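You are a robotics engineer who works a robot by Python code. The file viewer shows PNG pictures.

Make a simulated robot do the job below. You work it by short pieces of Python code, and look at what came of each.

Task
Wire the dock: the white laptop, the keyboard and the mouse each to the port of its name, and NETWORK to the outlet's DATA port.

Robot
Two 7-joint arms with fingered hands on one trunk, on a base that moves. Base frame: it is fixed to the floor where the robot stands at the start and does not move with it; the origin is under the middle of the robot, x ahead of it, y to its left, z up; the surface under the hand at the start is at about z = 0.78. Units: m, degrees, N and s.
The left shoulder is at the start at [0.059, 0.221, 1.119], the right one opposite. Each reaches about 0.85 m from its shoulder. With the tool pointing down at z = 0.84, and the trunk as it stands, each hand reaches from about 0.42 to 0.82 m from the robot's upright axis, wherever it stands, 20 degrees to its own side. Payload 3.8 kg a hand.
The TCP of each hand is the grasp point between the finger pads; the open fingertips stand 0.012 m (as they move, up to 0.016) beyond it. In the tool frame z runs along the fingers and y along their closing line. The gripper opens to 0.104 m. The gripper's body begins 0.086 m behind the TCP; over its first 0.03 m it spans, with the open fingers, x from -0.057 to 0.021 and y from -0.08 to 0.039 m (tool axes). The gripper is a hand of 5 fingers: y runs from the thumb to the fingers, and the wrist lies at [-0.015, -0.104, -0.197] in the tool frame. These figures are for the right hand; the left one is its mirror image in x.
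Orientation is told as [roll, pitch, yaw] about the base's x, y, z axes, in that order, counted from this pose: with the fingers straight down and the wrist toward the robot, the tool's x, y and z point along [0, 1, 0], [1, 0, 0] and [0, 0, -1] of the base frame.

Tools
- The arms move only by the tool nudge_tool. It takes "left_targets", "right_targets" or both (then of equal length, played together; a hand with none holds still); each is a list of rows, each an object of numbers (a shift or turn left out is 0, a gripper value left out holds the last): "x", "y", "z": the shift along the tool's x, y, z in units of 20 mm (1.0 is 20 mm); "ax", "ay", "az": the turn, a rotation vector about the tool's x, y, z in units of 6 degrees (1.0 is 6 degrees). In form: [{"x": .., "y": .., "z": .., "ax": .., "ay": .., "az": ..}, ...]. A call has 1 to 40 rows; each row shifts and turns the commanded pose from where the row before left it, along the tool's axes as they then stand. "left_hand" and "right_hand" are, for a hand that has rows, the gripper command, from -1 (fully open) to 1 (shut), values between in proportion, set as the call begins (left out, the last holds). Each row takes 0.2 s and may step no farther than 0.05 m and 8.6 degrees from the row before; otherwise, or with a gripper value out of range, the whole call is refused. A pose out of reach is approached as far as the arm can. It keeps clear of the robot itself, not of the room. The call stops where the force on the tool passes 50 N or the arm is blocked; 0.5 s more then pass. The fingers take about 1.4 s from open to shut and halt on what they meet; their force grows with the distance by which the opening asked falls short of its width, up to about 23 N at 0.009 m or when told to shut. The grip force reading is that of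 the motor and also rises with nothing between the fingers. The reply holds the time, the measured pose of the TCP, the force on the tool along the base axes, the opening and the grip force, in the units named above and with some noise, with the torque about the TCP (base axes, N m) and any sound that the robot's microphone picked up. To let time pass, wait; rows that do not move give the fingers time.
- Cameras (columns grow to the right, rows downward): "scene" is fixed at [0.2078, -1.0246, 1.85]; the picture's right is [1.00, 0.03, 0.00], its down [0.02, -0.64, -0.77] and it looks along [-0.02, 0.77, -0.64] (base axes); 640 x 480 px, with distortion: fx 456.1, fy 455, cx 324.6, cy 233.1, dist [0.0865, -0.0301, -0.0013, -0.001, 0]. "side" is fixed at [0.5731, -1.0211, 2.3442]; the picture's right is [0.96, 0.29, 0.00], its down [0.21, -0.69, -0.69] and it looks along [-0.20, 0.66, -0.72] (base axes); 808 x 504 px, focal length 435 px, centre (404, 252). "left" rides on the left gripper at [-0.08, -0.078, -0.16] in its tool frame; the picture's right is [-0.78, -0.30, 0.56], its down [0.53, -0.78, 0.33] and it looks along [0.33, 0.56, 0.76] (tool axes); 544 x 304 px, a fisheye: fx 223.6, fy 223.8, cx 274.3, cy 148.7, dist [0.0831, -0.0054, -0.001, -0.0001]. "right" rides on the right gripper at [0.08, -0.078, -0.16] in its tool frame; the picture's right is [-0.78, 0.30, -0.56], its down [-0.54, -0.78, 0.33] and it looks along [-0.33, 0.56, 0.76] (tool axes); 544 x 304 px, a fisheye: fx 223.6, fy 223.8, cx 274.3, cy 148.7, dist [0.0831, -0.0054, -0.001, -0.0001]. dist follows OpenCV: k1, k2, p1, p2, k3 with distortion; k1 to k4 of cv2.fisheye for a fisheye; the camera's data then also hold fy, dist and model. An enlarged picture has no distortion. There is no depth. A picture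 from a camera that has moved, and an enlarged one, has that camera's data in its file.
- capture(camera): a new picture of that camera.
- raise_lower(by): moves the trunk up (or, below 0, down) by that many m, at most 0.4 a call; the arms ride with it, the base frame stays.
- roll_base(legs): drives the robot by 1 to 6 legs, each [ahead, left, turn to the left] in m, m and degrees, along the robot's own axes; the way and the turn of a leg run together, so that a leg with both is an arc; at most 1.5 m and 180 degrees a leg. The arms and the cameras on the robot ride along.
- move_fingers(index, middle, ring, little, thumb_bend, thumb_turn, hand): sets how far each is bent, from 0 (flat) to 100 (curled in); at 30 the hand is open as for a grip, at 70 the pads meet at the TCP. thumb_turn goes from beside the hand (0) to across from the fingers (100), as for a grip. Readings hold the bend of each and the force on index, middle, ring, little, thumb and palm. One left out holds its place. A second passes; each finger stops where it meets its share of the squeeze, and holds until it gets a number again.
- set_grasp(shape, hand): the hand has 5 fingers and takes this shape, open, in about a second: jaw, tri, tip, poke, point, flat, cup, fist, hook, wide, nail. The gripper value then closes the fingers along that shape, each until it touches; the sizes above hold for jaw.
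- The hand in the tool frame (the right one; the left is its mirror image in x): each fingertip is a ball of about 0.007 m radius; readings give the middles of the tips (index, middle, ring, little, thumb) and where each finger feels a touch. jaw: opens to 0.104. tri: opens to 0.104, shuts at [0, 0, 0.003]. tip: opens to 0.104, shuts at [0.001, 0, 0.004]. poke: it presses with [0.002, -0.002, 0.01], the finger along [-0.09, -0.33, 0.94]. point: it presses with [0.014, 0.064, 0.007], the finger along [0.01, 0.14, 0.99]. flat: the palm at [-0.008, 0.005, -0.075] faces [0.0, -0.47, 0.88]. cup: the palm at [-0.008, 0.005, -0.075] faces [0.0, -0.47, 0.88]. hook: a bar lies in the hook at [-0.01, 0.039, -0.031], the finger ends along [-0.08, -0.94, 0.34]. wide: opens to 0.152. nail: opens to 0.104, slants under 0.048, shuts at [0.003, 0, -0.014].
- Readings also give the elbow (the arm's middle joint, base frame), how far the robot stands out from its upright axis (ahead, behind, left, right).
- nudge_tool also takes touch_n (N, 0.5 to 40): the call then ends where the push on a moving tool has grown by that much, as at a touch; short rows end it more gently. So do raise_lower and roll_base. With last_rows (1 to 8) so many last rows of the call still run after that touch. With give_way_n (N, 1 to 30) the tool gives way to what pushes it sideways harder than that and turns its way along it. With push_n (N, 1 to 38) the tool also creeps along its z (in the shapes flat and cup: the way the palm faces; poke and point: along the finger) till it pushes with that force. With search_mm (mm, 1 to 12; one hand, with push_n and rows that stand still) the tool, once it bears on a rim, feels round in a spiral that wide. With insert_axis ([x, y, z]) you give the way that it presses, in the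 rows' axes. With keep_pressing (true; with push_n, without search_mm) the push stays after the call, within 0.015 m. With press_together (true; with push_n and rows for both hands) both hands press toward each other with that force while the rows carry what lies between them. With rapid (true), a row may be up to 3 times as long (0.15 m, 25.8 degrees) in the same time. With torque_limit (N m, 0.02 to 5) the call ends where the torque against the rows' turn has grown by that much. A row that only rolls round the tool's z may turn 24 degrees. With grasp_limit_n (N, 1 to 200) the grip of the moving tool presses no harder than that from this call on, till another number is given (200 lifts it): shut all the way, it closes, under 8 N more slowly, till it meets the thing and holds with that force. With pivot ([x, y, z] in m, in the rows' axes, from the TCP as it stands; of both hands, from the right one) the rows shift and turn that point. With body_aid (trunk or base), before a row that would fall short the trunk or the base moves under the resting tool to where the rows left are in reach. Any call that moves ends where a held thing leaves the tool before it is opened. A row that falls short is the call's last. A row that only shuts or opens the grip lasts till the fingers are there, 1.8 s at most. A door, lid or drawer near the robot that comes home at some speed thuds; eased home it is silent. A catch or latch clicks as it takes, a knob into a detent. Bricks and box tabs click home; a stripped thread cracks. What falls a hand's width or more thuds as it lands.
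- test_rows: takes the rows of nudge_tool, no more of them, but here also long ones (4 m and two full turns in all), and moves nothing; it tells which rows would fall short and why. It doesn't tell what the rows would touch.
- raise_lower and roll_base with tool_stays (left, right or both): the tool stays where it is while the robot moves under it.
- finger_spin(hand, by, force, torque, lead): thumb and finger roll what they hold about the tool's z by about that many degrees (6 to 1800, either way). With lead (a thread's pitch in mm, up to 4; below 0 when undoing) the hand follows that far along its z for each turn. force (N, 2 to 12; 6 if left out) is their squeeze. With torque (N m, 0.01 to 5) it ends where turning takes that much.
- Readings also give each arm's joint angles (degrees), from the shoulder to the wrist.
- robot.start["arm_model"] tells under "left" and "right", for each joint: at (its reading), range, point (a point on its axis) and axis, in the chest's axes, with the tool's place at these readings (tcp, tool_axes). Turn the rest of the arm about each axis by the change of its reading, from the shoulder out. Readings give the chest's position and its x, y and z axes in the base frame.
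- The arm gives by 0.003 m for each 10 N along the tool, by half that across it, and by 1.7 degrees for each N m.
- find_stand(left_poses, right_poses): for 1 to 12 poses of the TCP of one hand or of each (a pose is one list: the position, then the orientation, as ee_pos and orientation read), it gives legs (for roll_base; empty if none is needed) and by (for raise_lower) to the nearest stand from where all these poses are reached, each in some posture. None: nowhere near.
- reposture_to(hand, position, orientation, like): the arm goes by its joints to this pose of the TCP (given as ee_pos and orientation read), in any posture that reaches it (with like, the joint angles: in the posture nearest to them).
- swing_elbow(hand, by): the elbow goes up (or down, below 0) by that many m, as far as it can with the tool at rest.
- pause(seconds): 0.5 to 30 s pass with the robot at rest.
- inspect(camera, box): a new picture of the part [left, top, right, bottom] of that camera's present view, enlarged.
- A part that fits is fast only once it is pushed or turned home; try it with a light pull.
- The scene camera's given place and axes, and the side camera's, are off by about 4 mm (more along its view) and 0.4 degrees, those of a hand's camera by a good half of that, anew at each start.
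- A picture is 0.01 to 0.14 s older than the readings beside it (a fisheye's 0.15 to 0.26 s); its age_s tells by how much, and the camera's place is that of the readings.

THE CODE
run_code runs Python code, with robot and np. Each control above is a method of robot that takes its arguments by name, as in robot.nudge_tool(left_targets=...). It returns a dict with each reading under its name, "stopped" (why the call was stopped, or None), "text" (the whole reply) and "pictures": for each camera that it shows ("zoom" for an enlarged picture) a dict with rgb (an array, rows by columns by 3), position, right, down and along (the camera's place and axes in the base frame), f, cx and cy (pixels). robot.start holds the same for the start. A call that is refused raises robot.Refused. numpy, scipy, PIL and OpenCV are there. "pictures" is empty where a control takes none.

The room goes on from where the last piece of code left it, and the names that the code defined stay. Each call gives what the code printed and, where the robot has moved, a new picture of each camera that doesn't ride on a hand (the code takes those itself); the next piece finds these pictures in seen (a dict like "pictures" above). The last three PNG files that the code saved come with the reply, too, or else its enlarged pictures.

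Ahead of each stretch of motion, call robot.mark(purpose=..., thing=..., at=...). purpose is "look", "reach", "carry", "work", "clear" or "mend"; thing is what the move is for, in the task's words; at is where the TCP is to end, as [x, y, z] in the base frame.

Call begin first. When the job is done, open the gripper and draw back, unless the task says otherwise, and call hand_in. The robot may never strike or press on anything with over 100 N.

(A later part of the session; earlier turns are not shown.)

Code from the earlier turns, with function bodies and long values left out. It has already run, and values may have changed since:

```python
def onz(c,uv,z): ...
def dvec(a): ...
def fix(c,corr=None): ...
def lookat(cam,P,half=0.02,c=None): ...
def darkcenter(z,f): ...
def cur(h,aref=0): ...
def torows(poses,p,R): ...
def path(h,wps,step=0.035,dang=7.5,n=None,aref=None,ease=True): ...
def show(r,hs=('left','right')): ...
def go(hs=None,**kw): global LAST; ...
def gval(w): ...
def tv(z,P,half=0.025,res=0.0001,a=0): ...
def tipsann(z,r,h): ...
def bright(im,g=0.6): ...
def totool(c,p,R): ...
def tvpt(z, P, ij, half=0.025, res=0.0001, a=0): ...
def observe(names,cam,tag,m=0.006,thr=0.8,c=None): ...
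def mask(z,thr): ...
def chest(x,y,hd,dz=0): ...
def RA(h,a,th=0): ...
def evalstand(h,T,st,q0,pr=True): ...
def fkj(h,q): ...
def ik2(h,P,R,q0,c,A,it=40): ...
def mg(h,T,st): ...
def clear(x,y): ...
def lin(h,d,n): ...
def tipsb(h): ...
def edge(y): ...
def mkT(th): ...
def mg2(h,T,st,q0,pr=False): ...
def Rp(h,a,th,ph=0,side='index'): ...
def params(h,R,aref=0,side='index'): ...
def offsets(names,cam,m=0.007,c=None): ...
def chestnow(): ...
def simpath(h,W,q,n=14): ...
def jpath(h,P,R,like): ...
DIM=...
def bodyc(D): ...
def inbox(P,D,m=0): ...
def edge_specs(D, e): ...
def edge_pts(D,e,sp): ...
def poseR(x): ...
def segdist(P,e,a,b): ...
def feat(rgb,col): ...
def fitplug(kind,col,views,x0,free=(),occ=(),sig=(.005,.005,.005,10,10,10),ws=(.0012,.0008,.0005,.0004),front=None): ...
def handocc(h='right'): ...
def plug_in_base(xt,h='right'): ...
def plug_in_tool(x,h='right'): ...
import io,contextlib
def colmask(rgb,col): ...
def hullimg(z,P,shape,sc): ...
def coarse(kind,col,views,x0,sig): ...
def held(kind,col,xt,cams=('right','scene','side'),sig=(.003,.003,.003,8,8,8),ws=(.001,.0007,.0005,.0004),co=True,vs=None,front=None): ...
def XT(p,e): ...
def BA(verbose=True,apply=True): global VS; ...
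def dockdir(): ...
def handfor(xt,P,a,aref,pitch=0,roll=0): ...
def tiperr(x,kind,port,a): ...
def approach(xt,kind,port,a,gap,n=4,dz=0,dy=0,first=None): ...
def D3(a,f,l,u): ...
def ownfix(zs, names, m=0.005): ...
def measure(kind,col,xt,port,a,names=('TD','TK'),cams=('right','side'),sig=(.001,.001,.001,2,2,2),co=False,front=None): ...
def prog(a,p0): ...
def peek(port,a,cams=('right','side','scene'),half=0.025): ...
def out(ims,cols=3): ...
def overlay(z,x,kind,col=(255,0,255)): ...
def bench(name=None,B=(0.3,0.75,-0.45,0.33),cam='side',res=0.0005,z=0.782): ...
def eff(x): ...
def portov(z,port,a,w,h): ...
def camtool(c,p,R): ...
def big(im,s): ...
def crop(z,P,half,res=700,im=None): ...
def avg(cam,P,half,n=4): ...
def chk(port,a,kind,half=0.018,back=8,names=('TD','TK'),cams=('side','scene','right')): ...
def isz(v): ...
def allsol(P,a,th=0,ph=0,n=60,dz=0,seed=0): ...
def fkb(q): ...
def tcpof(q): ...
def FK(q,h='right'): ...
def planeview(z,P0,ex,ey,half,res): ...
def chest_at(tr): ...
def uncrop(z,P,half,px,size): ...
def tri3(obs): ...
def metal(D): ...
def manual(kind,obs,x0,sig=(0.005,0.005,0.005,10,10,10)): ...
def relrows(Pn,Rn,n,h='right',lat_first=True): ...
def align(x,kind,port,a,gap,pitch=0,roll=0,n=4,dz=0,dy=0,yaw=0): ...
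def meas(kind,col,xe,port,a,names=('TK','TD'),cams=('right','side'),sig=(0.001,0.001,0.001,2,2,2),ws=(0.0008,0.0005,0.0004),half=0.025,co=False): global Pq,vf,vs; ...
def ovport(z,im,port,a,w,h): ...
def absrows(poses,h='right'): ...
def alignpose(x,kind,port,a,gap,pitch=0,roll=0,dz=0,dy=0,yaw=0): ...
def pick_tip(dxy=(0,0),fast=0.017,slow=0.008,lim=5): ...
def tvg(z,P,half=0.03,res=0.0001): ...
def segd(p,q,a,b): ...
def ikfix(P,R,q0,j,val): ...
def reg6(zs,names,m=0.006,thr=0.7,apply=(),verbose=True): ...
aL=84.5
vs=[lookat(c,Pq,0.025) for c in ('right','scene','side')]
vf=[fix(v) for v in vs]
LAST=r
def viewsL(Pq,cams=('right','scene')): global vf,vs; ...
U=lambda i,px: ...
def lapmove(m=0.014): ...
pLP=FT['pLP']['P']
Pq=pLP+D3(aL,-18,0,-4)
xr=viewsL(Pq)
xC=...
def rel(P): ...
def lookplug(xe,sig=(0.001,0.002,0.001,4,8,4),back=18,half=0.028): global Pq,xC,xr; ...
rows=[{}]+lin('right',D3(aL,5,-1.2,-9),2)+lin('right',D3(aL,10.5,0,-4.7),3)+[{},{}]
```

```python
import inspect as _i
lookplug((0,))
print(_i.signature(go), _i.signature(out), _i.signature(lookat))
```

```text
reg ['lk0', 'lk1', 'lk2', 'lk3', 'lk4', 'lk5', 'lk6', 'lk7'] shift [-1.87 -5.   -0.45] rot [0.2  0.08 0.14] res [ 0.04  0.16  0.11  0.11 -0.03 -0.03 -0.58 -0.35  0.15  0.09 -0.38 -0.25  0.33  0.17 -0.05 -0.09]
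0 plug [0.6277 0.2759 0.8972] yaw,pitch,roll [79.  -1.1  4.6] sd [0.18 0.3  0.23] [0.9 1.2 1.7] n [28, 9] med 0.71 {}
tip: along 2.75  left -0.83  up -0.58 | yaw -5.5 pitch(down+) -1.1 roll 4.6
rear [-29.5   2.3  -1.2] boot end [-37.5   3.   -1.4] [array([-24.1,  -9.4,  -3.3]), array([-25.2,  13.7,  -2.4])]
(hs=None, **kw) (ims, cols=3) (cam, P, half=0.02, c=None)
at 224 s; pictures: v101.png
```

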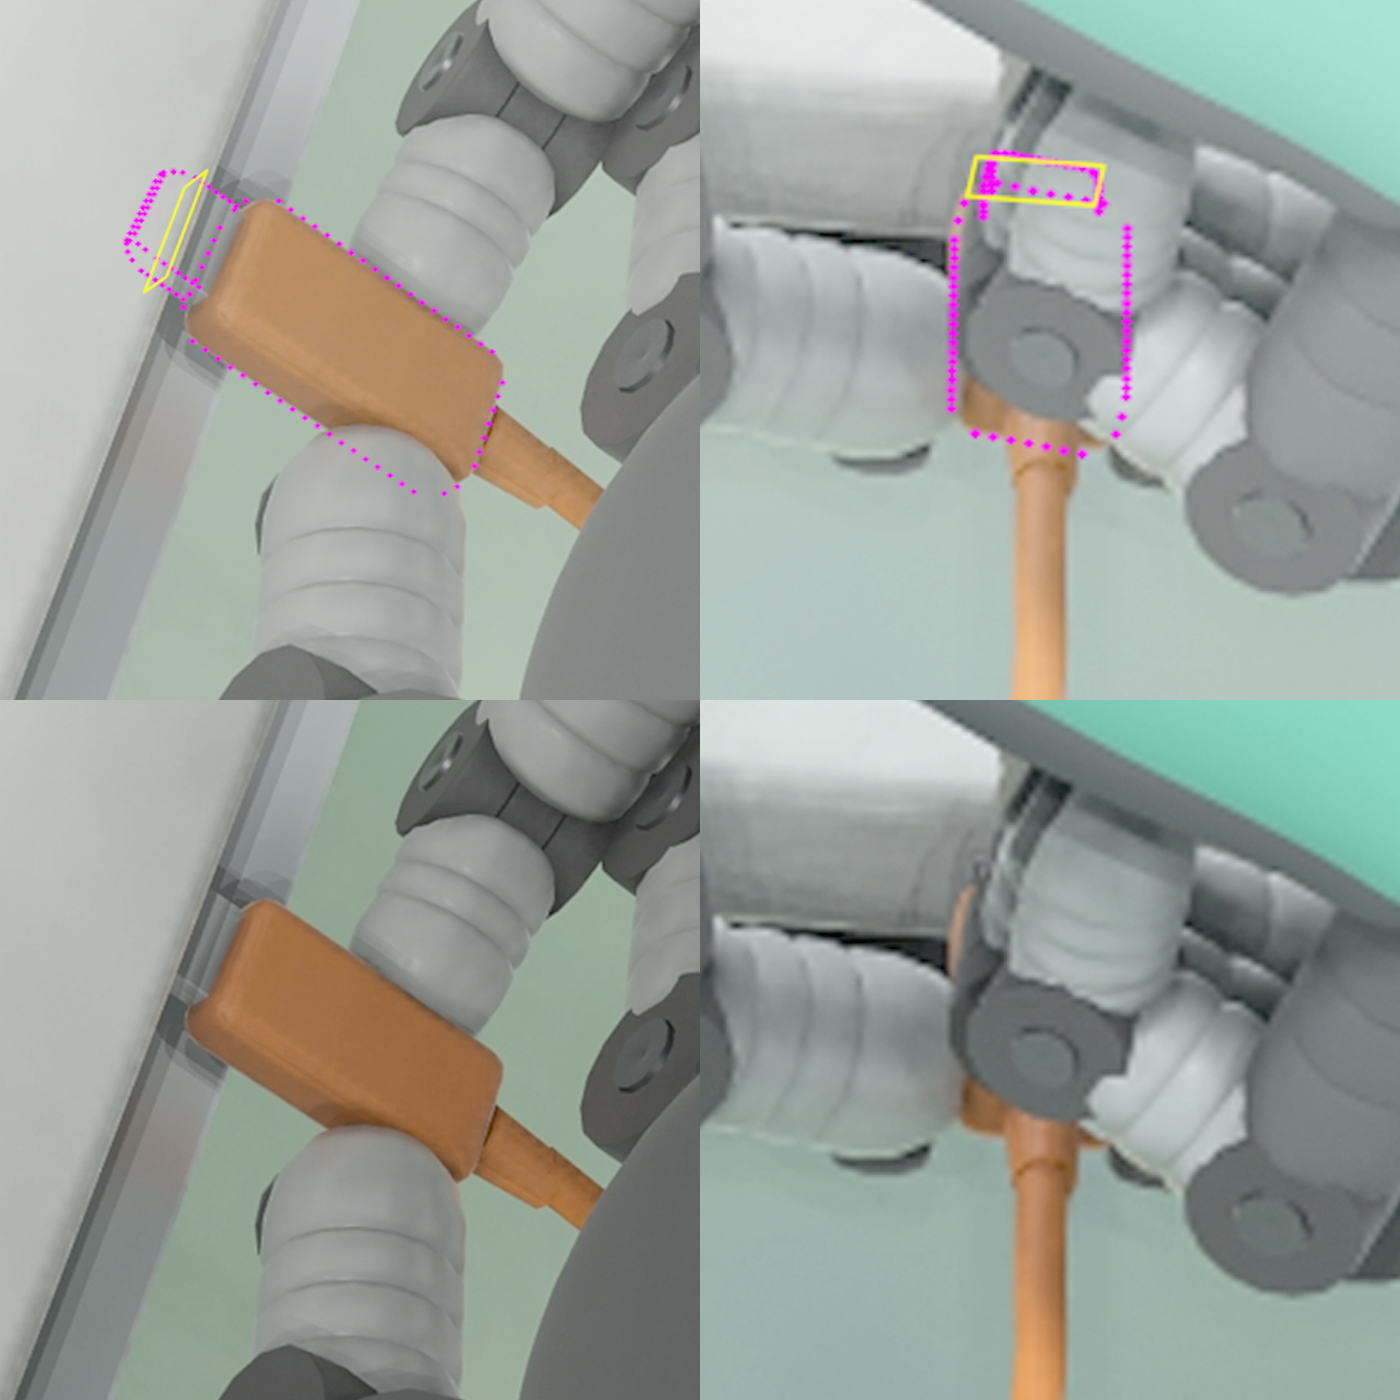

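```python
robot.mark(purpose="work",thing="orange lead's plug into the white laptop",at=[0.629,0.262,0.882])
r=go(right_targets=lin('right',D3(aL,0,-1.8,0.8),2)+[{},{}],right_hand=1,grasp_limit_n=12)
lookplug((0,))
```

```text
t 224.4 stopped: None
right [0.6285 0.257  0.882 ] [83.3  3.8 -2.3] F [0.3, -1.0, -1.2] T [0.02, 0.01, 0.0] open 0.0061 grip 12.3 ff [10.5, 0.1, 0.0, 0.0, 10.3, 0.1]
   q [41.3, 65.1, -42.7, 115.8, 29.9, -90.5, 90.3] tips [0.0039, 0.0093, -0.0125] [0.0028, -0.0122, -0.0149]
   left_mean force: [-0.29, 0.11, -0.2]
   right_mean force: [0.22, -1.67, -0.87]
   right_touch: [[0.0042, 0.0049, -0.0133], -, -, -, [0.0016, -0.0073, -0.0149]]
   right joints allow a turn about the tool's z of: [90.0, -240.0]
   robot x, y, heading: [0.0223, 0.1705, 43.2]
   chest position: [0.0253, 0.1745, 1.172]
reg ['lk0', 'lk1', 'lk2', 'lk3', 'lk4', 'lk5', 'lk6', 'lk7'] shift [-1.42 -4.44 -0.15] rot [0.24 0.09 0.17] res [ 0.04  0.15  0.12  0.11 -0.01 -0.03 -0.62 -0.36  0.13  0.09 -0.38 -0.2   0.29  0.18 -0.06 -0.09]
0 plug [0.6273 0.2759 0.899 ] yaw,pitch,roll [85.4 -0.2  1.4] sd [0.2  0.26 0.32] [0.8 1.2 1.7] n [36, 6] med 0.39 {}
tip: along 2.70  left 0.36  up 1.17 | yaw 0.9 pitch(down+) -0.2 roll 1.4
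rear [-29.7  -0.1   1. ] boot end [-37.7  -0.2   1. ] [array([-24.3, -10.6,  -2.9]), array([-25.1,  11. ,  -1.5])]
at 224 s; pictures: scene, side, v102.png
```

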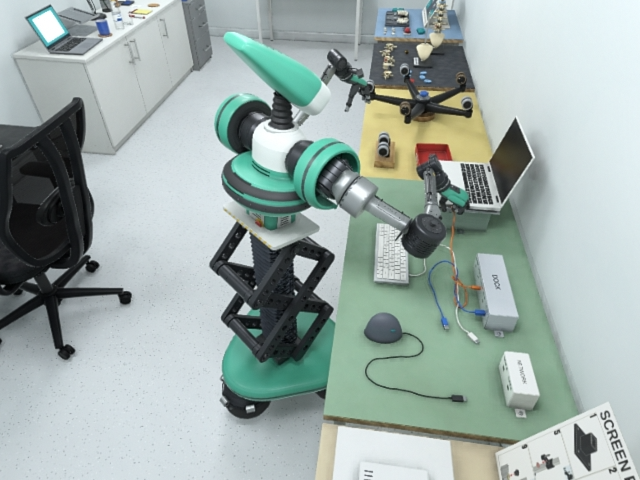

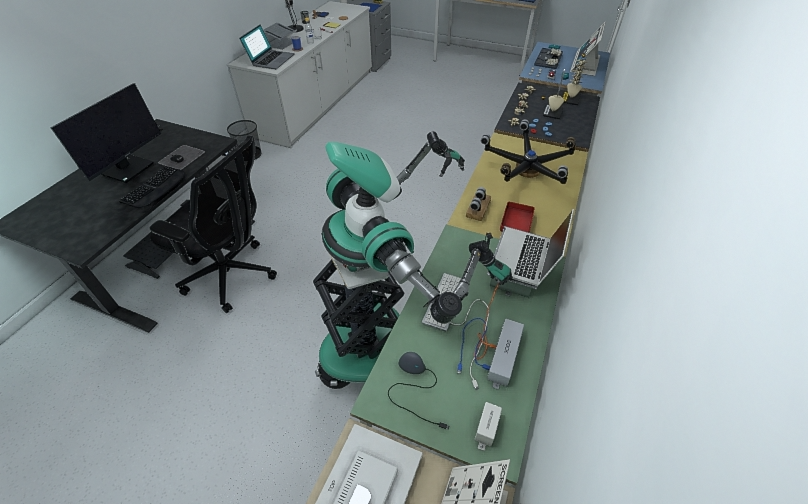

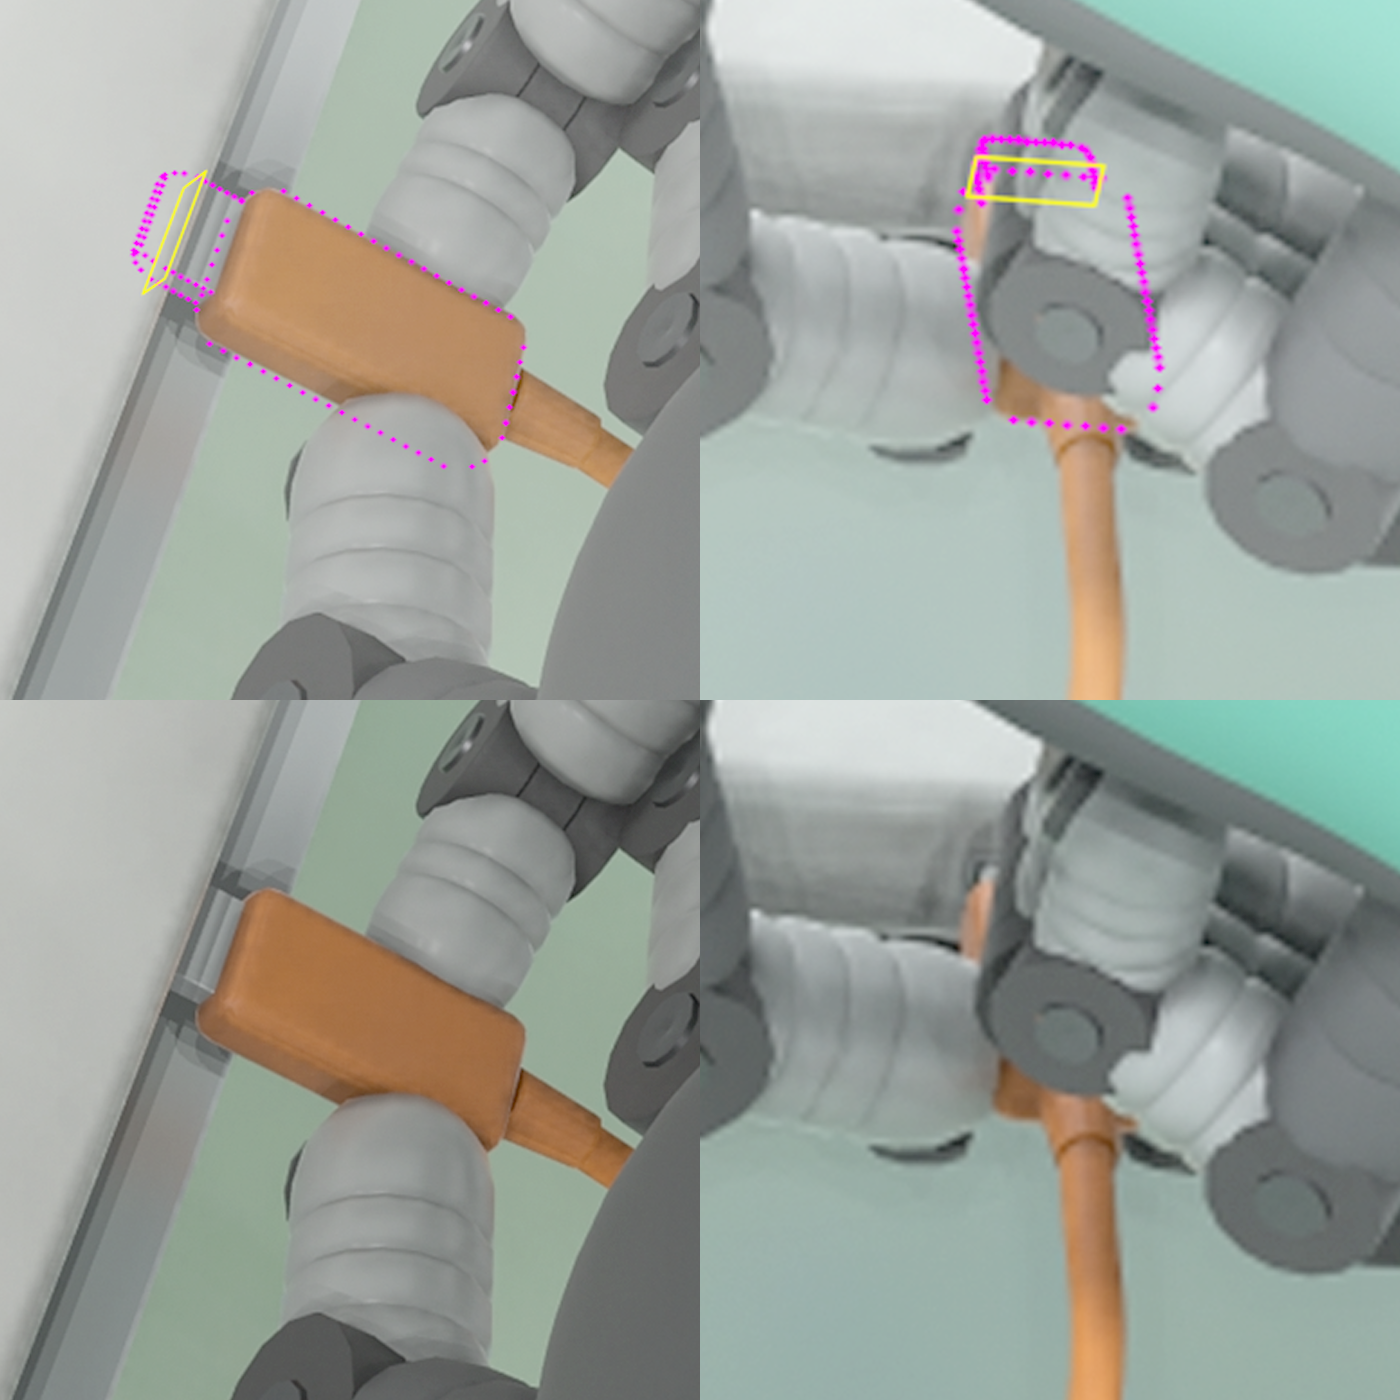

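```python
p0=np.array(LAST['right_ee_pos'])
r=go(right_targets=lin('right',D3(aL,11,0.5,0.2),8)+[{},{}],touch_n=14)
print([l for l in LAST['text'].split('\n') if 'heard' in l or 'sound' in l]); print(rel(LAST['right_ee_pos'])-rel(p0))
lookplug((0,))
```

```text
t 226.6 stopped: None
right [0.6294 0.2658 0.8822] [83.3  3.8 -2.4] F [-0.9, -11.0, -1.3] T [0.11, -0.03, 0.0] open 0.0055 grip 12.3 ff [10.2, 0.0, 0.0, 0.0, 10.2, 0.0]
   q [42.3, 62.8, -43.2, 114.4, 28.8, -91.5, 89.8] tips [0.0039, 0.0093, -0.0125] [0.0009, -0.0125, -0.0156]
   left_mean force: [-0.21, -0.13, 0.04]
   right_mean force: [-1.26, -10.84, -1.04]
   right_touch: [[0.0027, 0.0048, -0.0123], -, -, -, [0.0014, -0.0065, -0.0144]]
   right joints allow a turn about the tool's z of: [90.0, -240.0]
   robot x, y, heading: [0.0223, 0.1704, 43.2]
   chest position: [0.0253, 0.1716, 1.1729]
   heard: snap
['heard: snap']
[8.9 0.  0.2]
reg ['lk0', 'lk1', 'lk2', 'lk3', 'lk4', 'lk5', 'lk6', 'lk7'] shift [-0.94 -3.41  0.32] rot [0.26 0.08 0.23] res [ 0.05  0.14  0.12  0.09  0.02 -0.03 -0.57 -0.31  0.13  0.1  -0.45 -0.22  0.3   0.24 -0.1  -0.1 ]
0 plug [0.6277 0.2764 0.8977] yaw,pitch,roll [83.6  5.7  1.7] sd [0.45 0.89 0.65] [0.8 1.  3.1] n [11, 10] med 0.32 {}
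tip: along 3.20  left -0.17  up -0.83 | yaw -0.9 pitch(down+) 5.7 roll 1.7
rear [-29.    0.3   2.4] boot end [-37.    0.4   3.2] [array([-14.4, -11. ,  -2.2]), array([-17.2,  10.9,  -0.3])]
at 227 s; pictures: scene, side, v103.png
```

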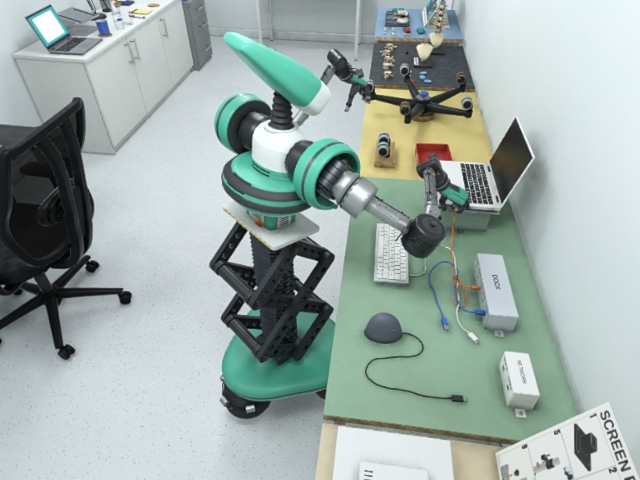

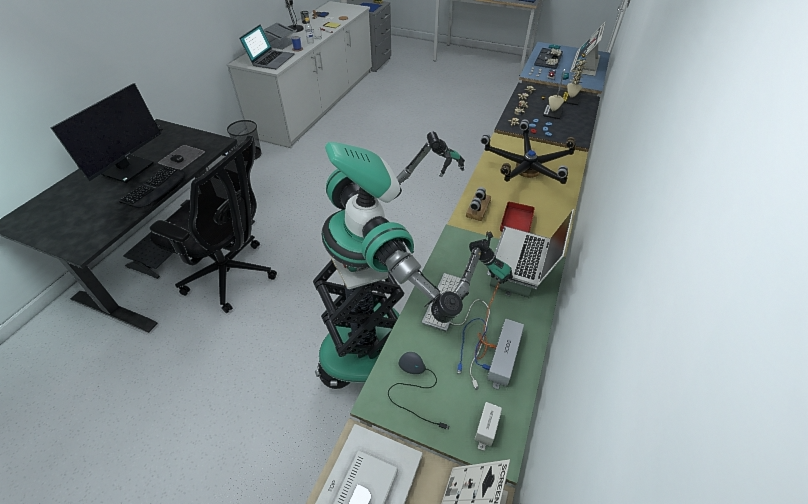

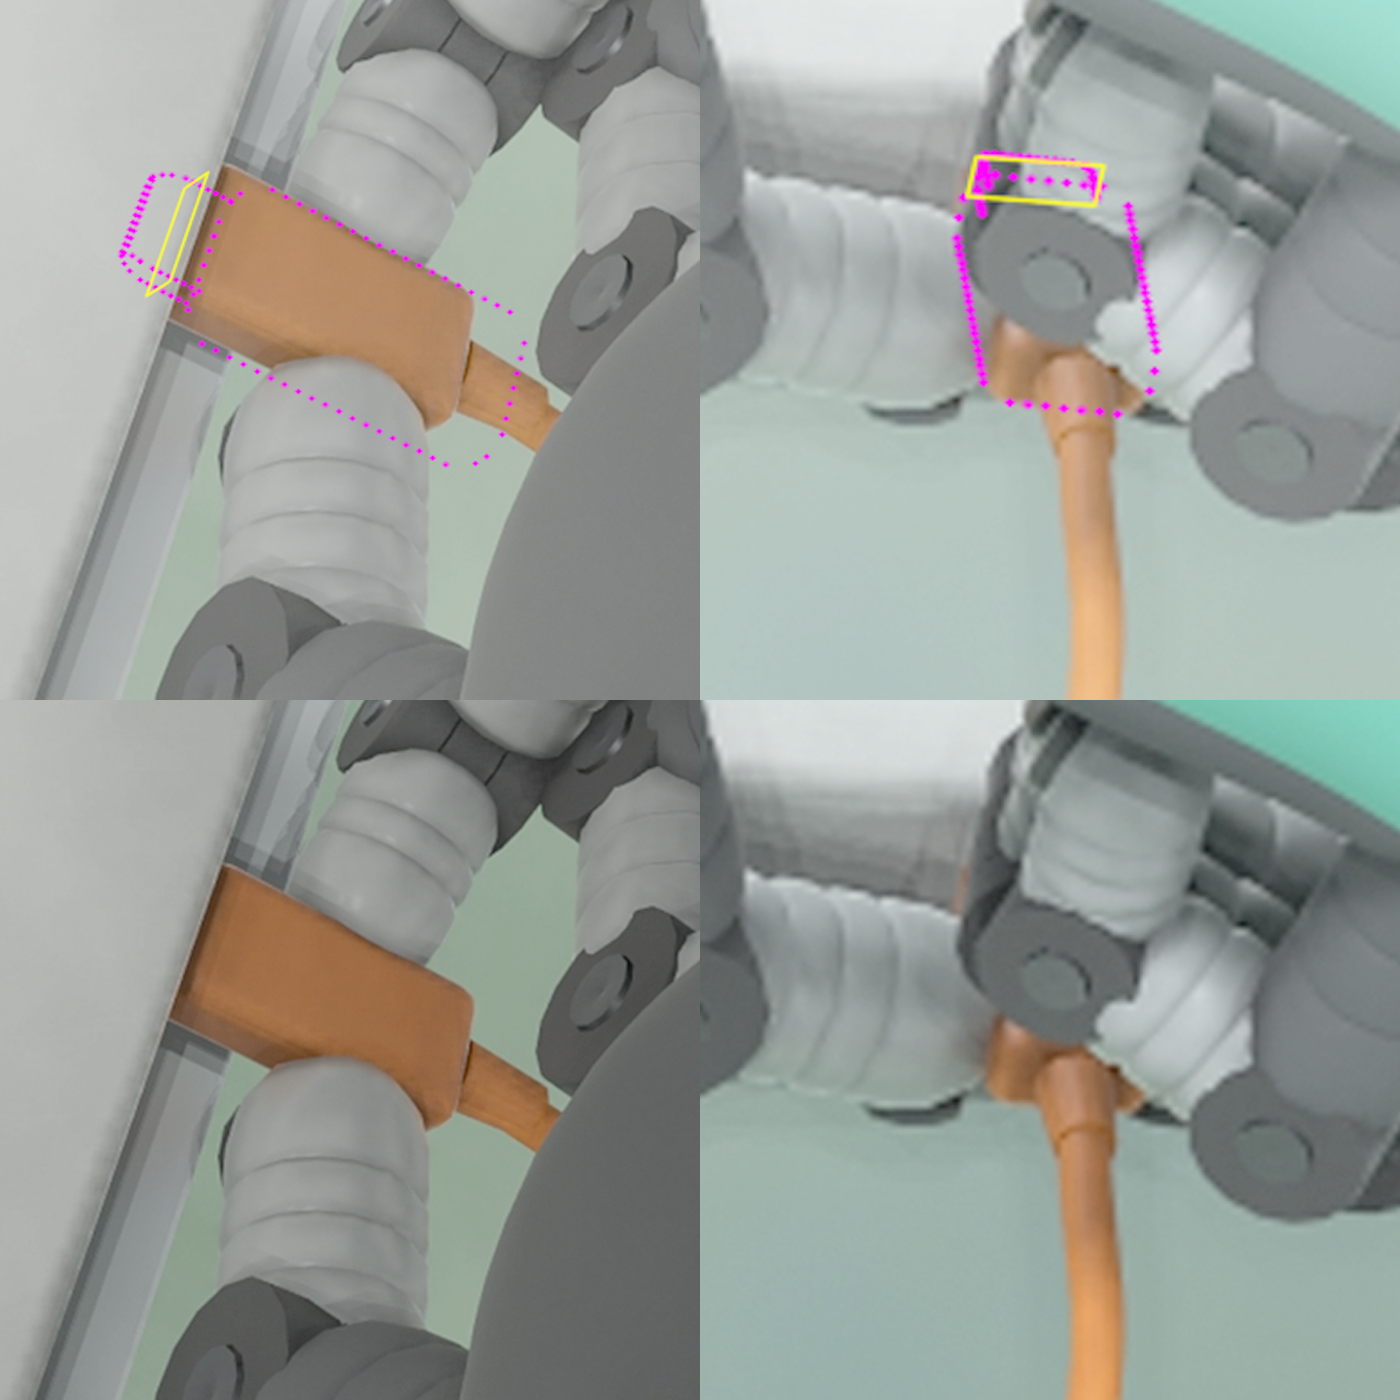

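```python
p0=np.array(LAST['right_ee_pos'])
r=go(right_targets=lin('right',D3(aL,-6.0,0,0),4)+[{},{}])
print(rel(LAST['right_ee_pos'])-rel(p0), np.array(LAST['right_mean force'])@dvec(aL))
Pq=pLP+D3(aL,-15,0,0); xr=viewsL(Pq); xh=np.r_[pLP,aL,0,0]
out([bright(crop(vf[i],Pq,0.028,im=overlay(vs[i],xh,'C'))) for i in range(2)],2)
```

```text
t 227.9 stopped: None
right [0.6279 0.263  0.8818] [83.4  3.7 -2.4] F [0.0, -1.7, -1.2] T [0.02, 0.0, 0.01] open 0.0055 grip 11.8 ff [10.5, 0.0, 0.1, 0.0, 10.0, 0.0]
   q [41.8, 63.8, -42.9, 115.2, 29.3, -91.0, 90.0] tips [0.0039, 0.0093, -0.0125] [0.0027, -0.0131, -0.0157]
   left_mean force: [0.44, 0.16, 0.02]
   right_mean force: [0.18, -3.33, -1.47]
   right_touch: [[0.0045, 0.0051, -0.014], -, -, -, [0.0028, -0.0068, -0.0153]]
   right joints allow a turn about the tool's z of: [90.0, -240.0]
   robot x, y, heading: [0.0224, 0.1705, 43.2]
   chest position: [0.0259, 0.1727, 1.1705]
[-2.9  1.2 -0.4] -3.297417105109065
reg ['lk0', 'lk1', 'lk2', 'lk3', 'lk4', 'lk5', 'lk6', 'lk7'] shift [-0.03 -3.39  0.56] rot [ 0.26 -0.01  0.15] res [ 0.04  0.14  0.1   0.07  0.03 -0.03 -0.67 -0.4   0.13  0.09 -0.37 -0.19  0.34  0.25 -0.1  -0.1 ]
at 228 s; pictures: scene, side, v104.png
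```

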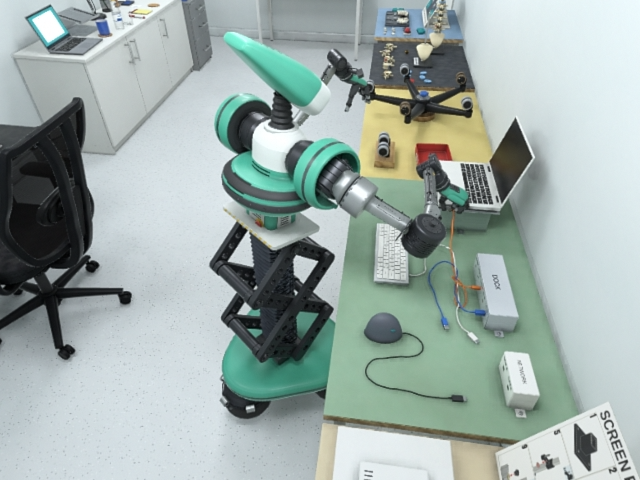

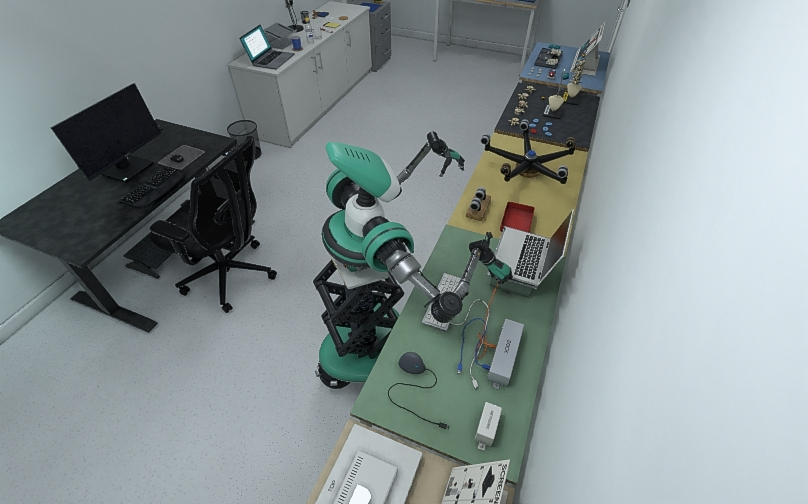

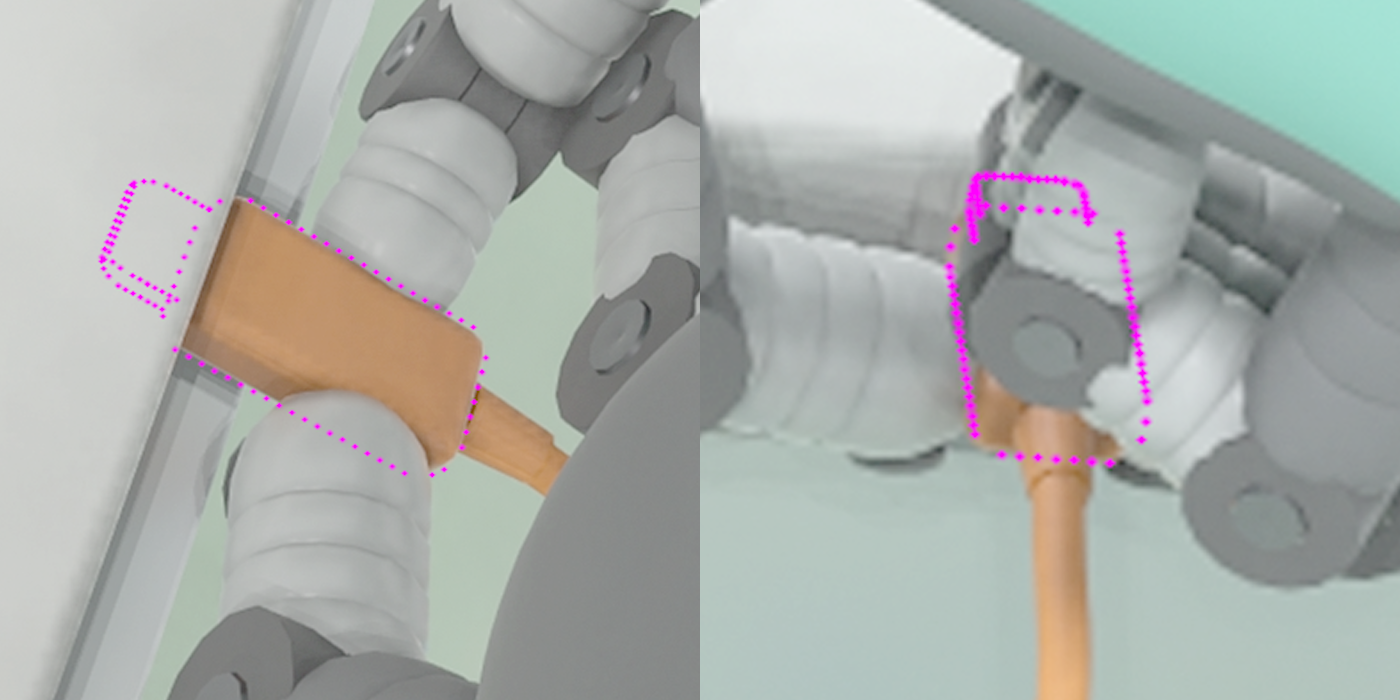

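```python
p0=np.array(LAST['right_ee_pos'])
r=go(right_targets=lin('right',D3(aL,-2.8,-0.4,0),2)+[{},{}])
print(rel(LAST['right_ee_pos'])-rel(p0), np.array(LAST['right_mean force'])@dvec(aL))
xr=viewsL(Pq)
out([bright(crop(vf[i],Pq,0.028,im=overlay(vs[i],xh,'C'))) for i in range(2)],2)
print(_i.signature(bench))
```

```text
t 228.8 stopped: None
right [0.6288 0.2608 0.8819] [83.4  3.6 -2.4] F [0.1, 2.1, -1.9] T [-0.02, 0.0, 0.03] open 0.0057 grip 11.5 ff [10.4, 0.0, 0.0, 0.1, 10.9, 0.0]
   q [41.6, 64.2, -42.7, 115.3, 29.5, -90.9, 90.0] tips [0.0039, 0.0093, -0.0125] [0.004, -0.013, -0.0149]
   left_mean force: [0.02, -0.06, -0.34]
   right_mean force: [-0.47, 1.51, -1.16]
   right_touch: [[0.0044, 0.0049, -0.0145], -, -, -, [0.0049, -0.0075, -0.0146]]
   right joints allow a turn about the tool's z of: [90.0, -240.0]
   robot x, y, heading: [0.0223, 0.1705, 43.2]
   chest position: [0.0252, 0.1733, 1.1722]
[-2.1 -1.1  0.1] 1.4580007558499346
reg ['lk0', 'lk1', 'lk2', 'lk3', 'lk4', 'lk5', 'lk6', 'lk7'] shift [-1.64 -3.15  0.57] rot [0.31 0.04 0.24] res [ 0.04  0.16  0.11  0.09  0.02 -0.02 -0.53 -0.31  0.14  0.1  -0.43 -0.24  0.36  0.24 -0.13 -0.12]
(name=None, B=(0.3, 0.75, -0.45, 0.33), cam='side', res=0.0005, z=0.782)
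at 229 s; pictures: scene, side, v105.png
```

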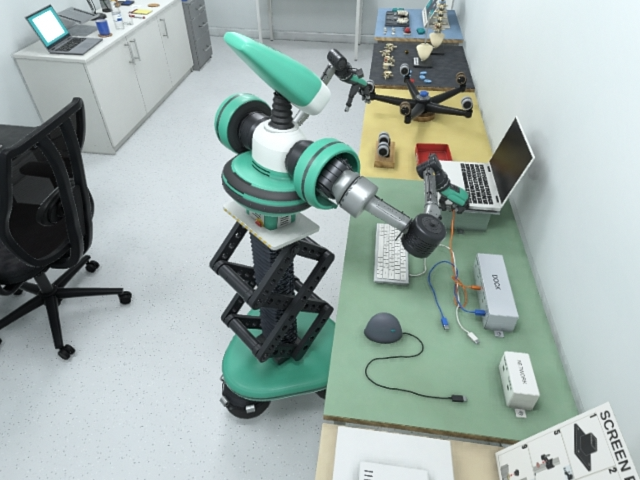

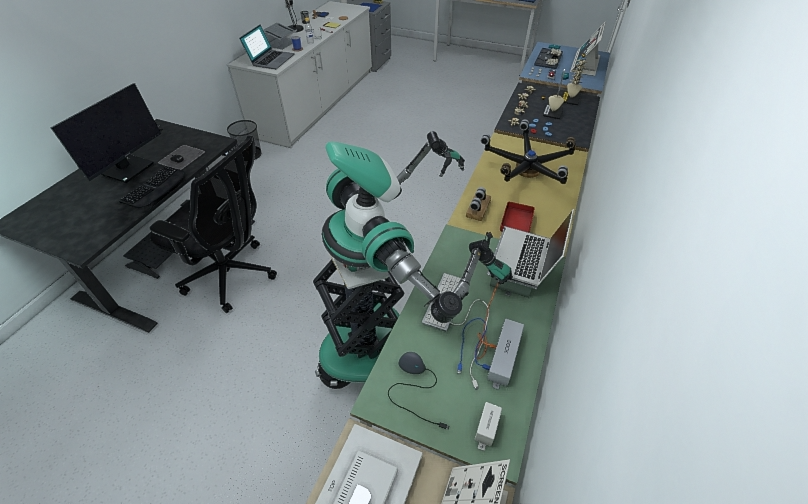

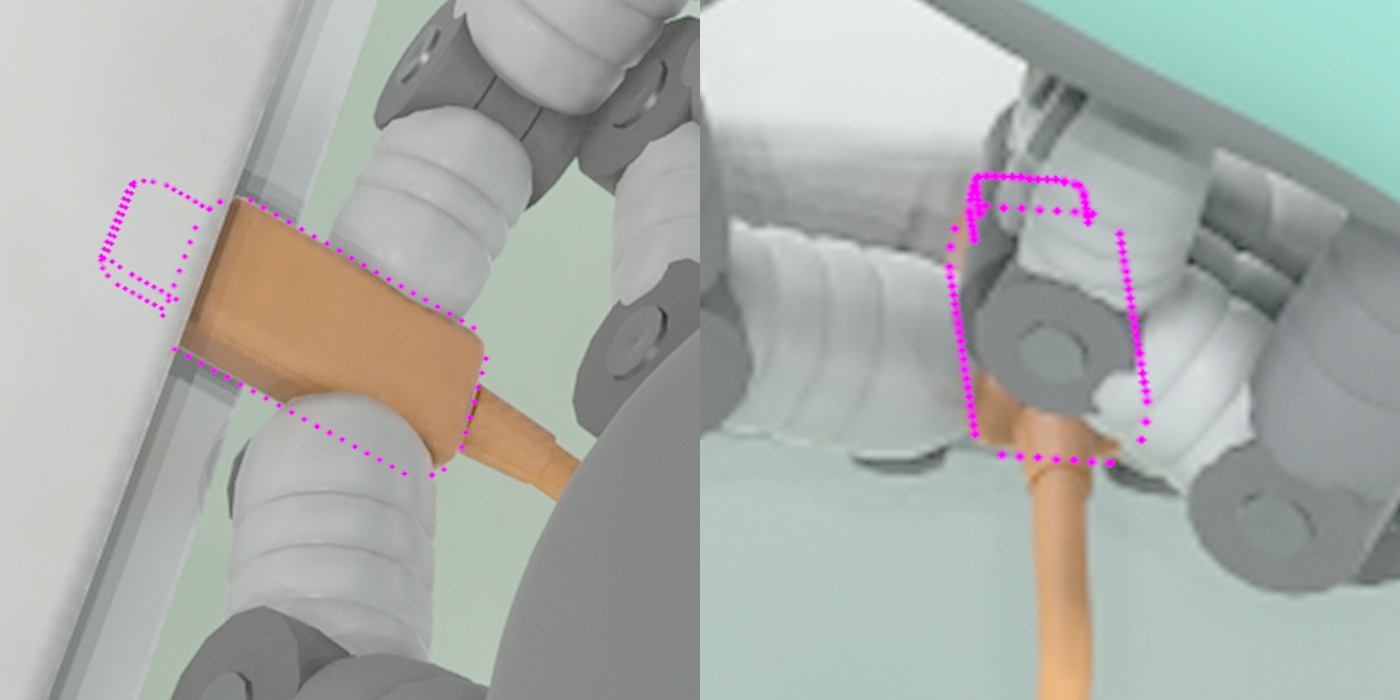

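```python
bench(B=(0.42,0.74,-0.26,0.16),cam='side',res=0.0004)
bench(B=(0.42,0.74,-0.26,0.16),cam='scene',res=0.0004)
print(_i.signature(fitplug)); print(DIM)
```

```text
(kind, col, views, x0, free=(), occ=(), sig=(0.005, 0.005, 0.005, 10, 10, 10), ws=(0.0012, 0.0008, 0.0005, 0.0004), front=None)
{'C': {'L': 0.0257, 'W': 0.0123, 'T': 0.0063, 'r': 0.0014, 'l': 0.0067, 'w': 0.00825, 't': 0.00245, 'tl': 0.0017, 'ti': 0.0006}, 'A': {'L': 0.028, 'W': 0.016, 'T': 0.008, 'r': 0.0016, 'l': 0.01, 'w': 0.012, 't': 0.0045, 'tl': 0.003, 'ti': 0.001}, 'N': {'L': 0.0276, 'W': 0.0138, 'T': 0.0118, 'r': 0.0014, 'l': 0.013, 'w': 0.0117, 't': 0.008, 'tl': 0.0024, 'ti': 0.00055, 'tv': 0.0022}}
at 229 s; pictures: 1379_zoom.png, 1381_zoom.png
```

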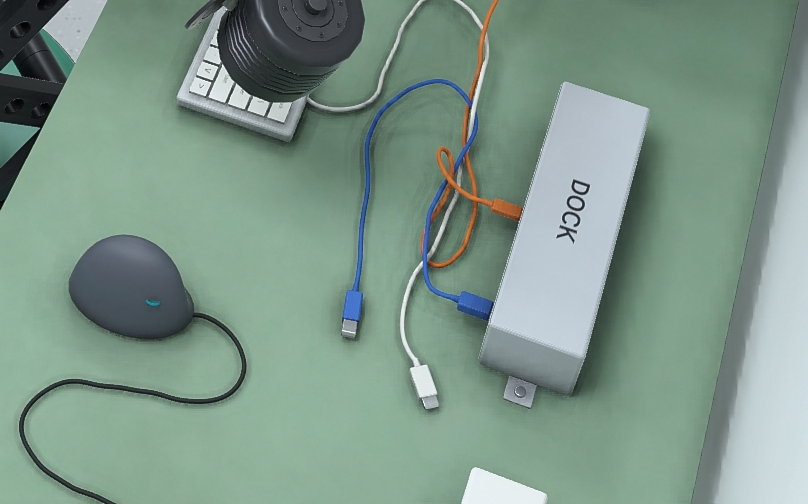

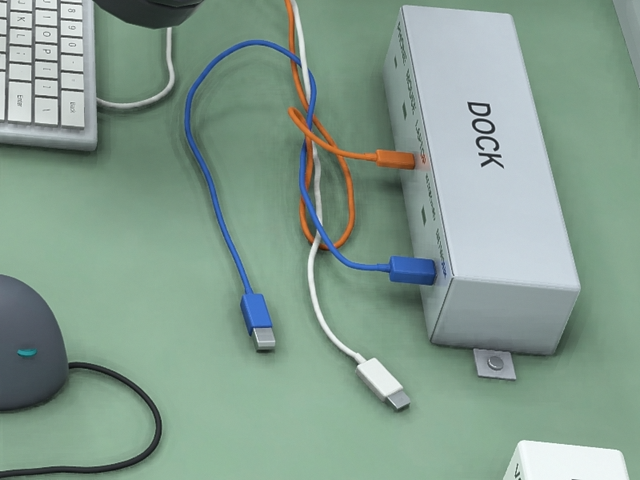

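```python
ims=[]
for c in ('scene','side'):
    for P in ([0.59,0.05,0.81],[0.595,-0.06,0.80]):
        z=avg(c,np.array(P),0.07,3); ims.append(bright(crop(z,np.array(P),0.07)))
out(ims,2)
```

```text
at 229 s; pictures: v106.png
```

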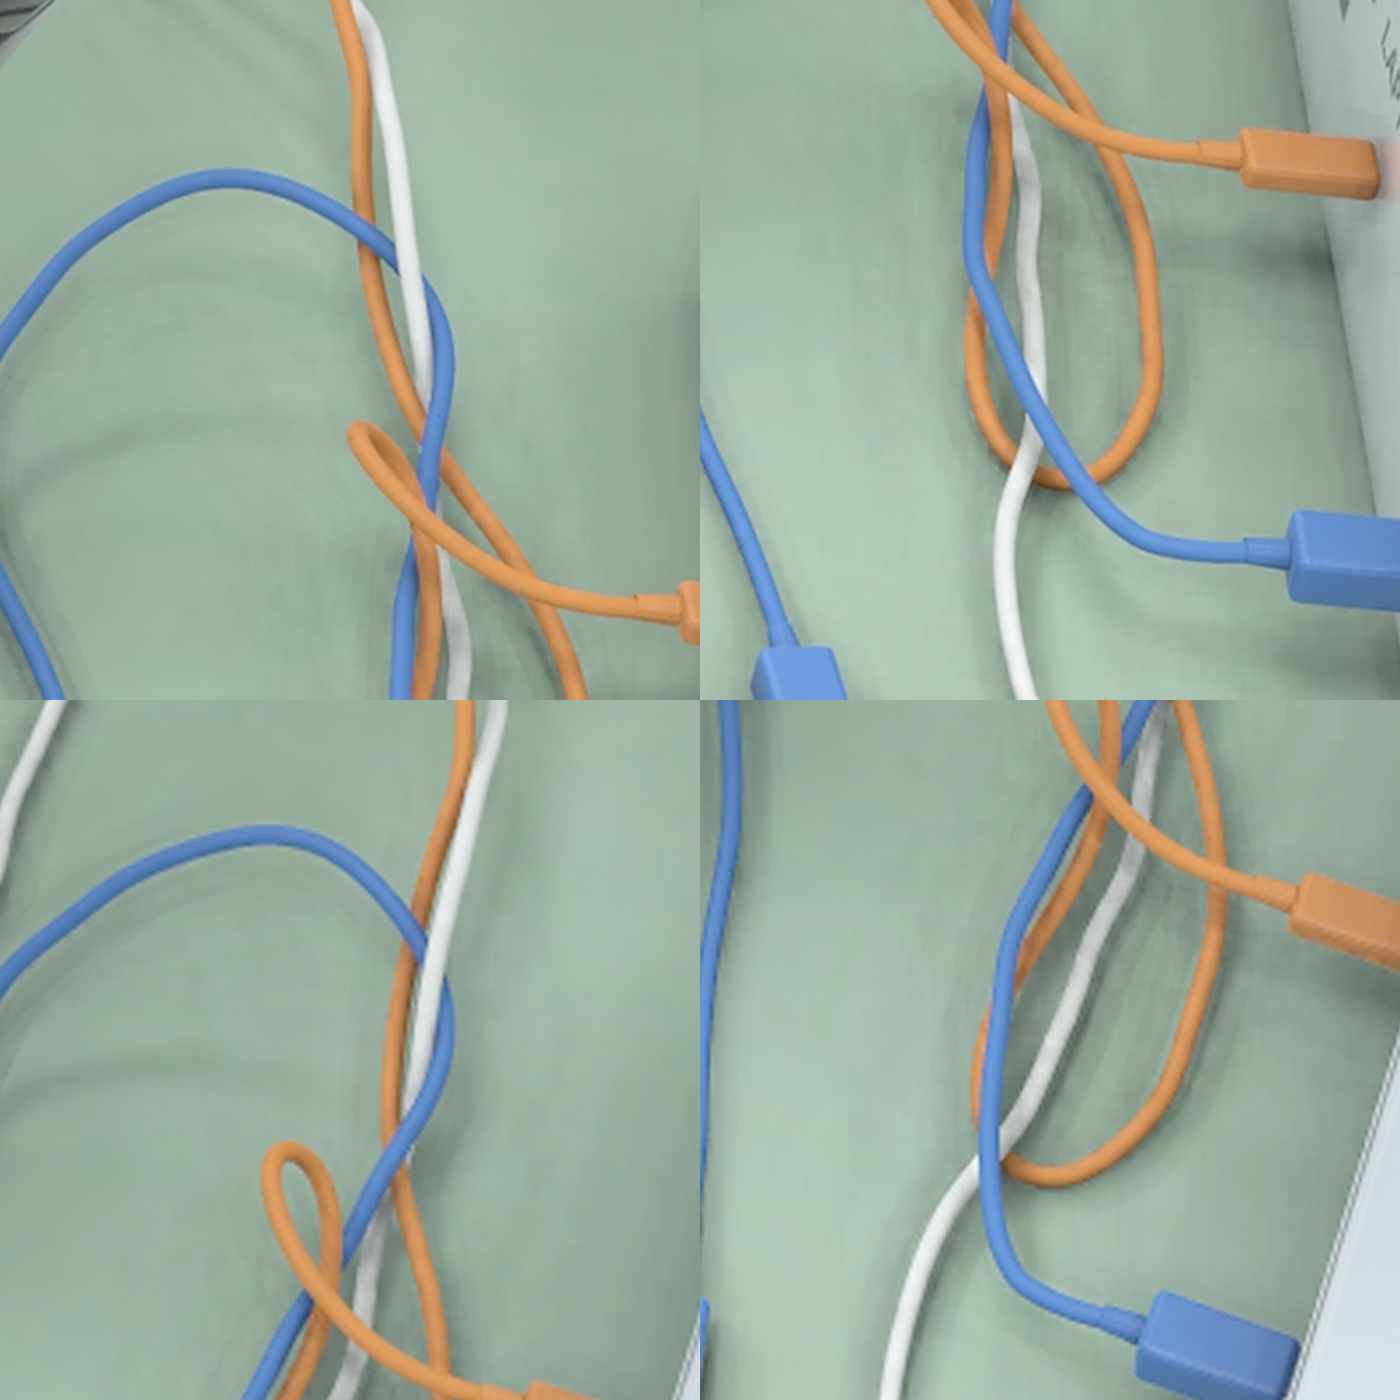

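```python
Pw=np.array([0.625,-0.205,0.784])
vs=[avg(c,Pw,0.035,4) for c in ('scene','side')]
out([bright(crop(fix(v),Pw,0.035)) for v in vs],2)
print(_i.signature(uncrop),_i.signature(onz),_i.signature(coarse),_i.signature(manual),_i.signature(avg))
```

```text
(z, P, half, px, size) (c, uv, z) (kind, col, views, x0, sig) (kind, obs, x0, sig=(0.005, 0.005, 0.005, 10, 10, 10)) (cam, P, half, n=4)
at 229 s; pictures: v107.png
```

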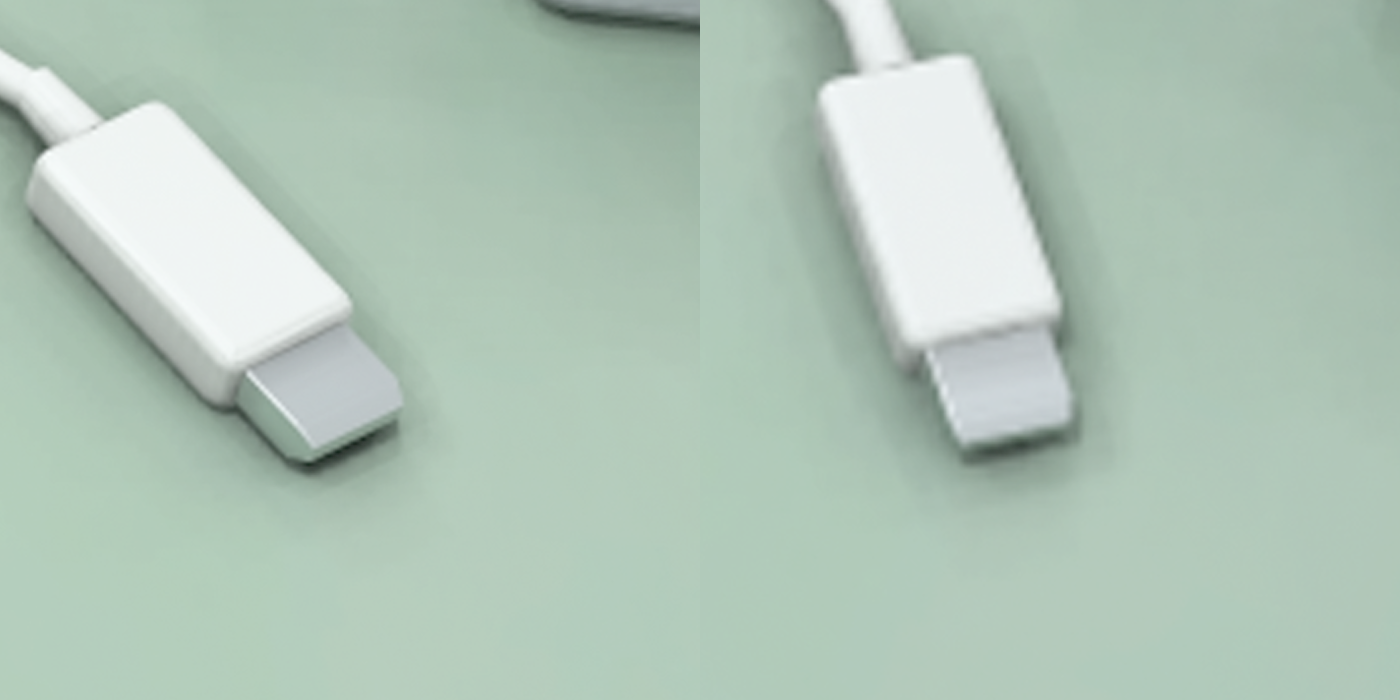

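```python
f0=fix(vs[0])
def onb(f,px,z,P=Pw,half=0.035): return np.array(onz(f,uncrop(f,P,half,px,700),z)).ravel()
A=[onb(f0,p,0.7875) for p in ((40,157),(157,102),(350,298),(228,362))]
print(np.round(A,4))
fr=(A[2]+A[3])/2; re=(A[0]+A[1])/2; aW=np.degrees(np.arctan2(*(fr-re)[[1,0]])); print(fr,aW,np.linalg.norm(fr-re),np.linalg.norm(A[2]-A[3]))
x0=np.r_[fr[:2],0.7838,aW,0,0]
xW,Dw,ims=fitplug('A','white',vs,x0,free=('L','W','T','l'),sig=(0.002,0.002,0.0005,4,1,1),ws=(0.0012,0.0008,0.0006))
print(Dw); out(ims,2)
```

```text
[[ 0.5997 -0.1863  0.7875]
 [ 0.6121 -0.1796  0.7875]
 [ 0.625  -0.2018  0.7875]
 [ 0.612  -0.2094  0.7875]]
[ 0.6185 -0.2056  0.7875] -60.92965082789645 0.025945017663683213 0.015004602945300377
plug [ 0.6187 -0.2065  0.7845] yaw,pitch,roll [-61.5   0.2   0.6] sd [0.2  0.38 0.19] [0.4 0.7 0.7] n [86, 89] med 0.16 {'L': 27.31, 'W': 15.65, 'T': 7.78, 'l': 9.66}
{'L': np.float64(0.027306644028138184), 'W': np.float64(0.015649382487365433), 'T': np.float64(0.007780980620289315), 'r': 0.0016, 'l': np.float64(0.0096577914837235), 'w': 0.012, 't': 0.0045, 'tl': 0.003, 'ti': 0.001}
at 229 s; pictures: v108.png
```

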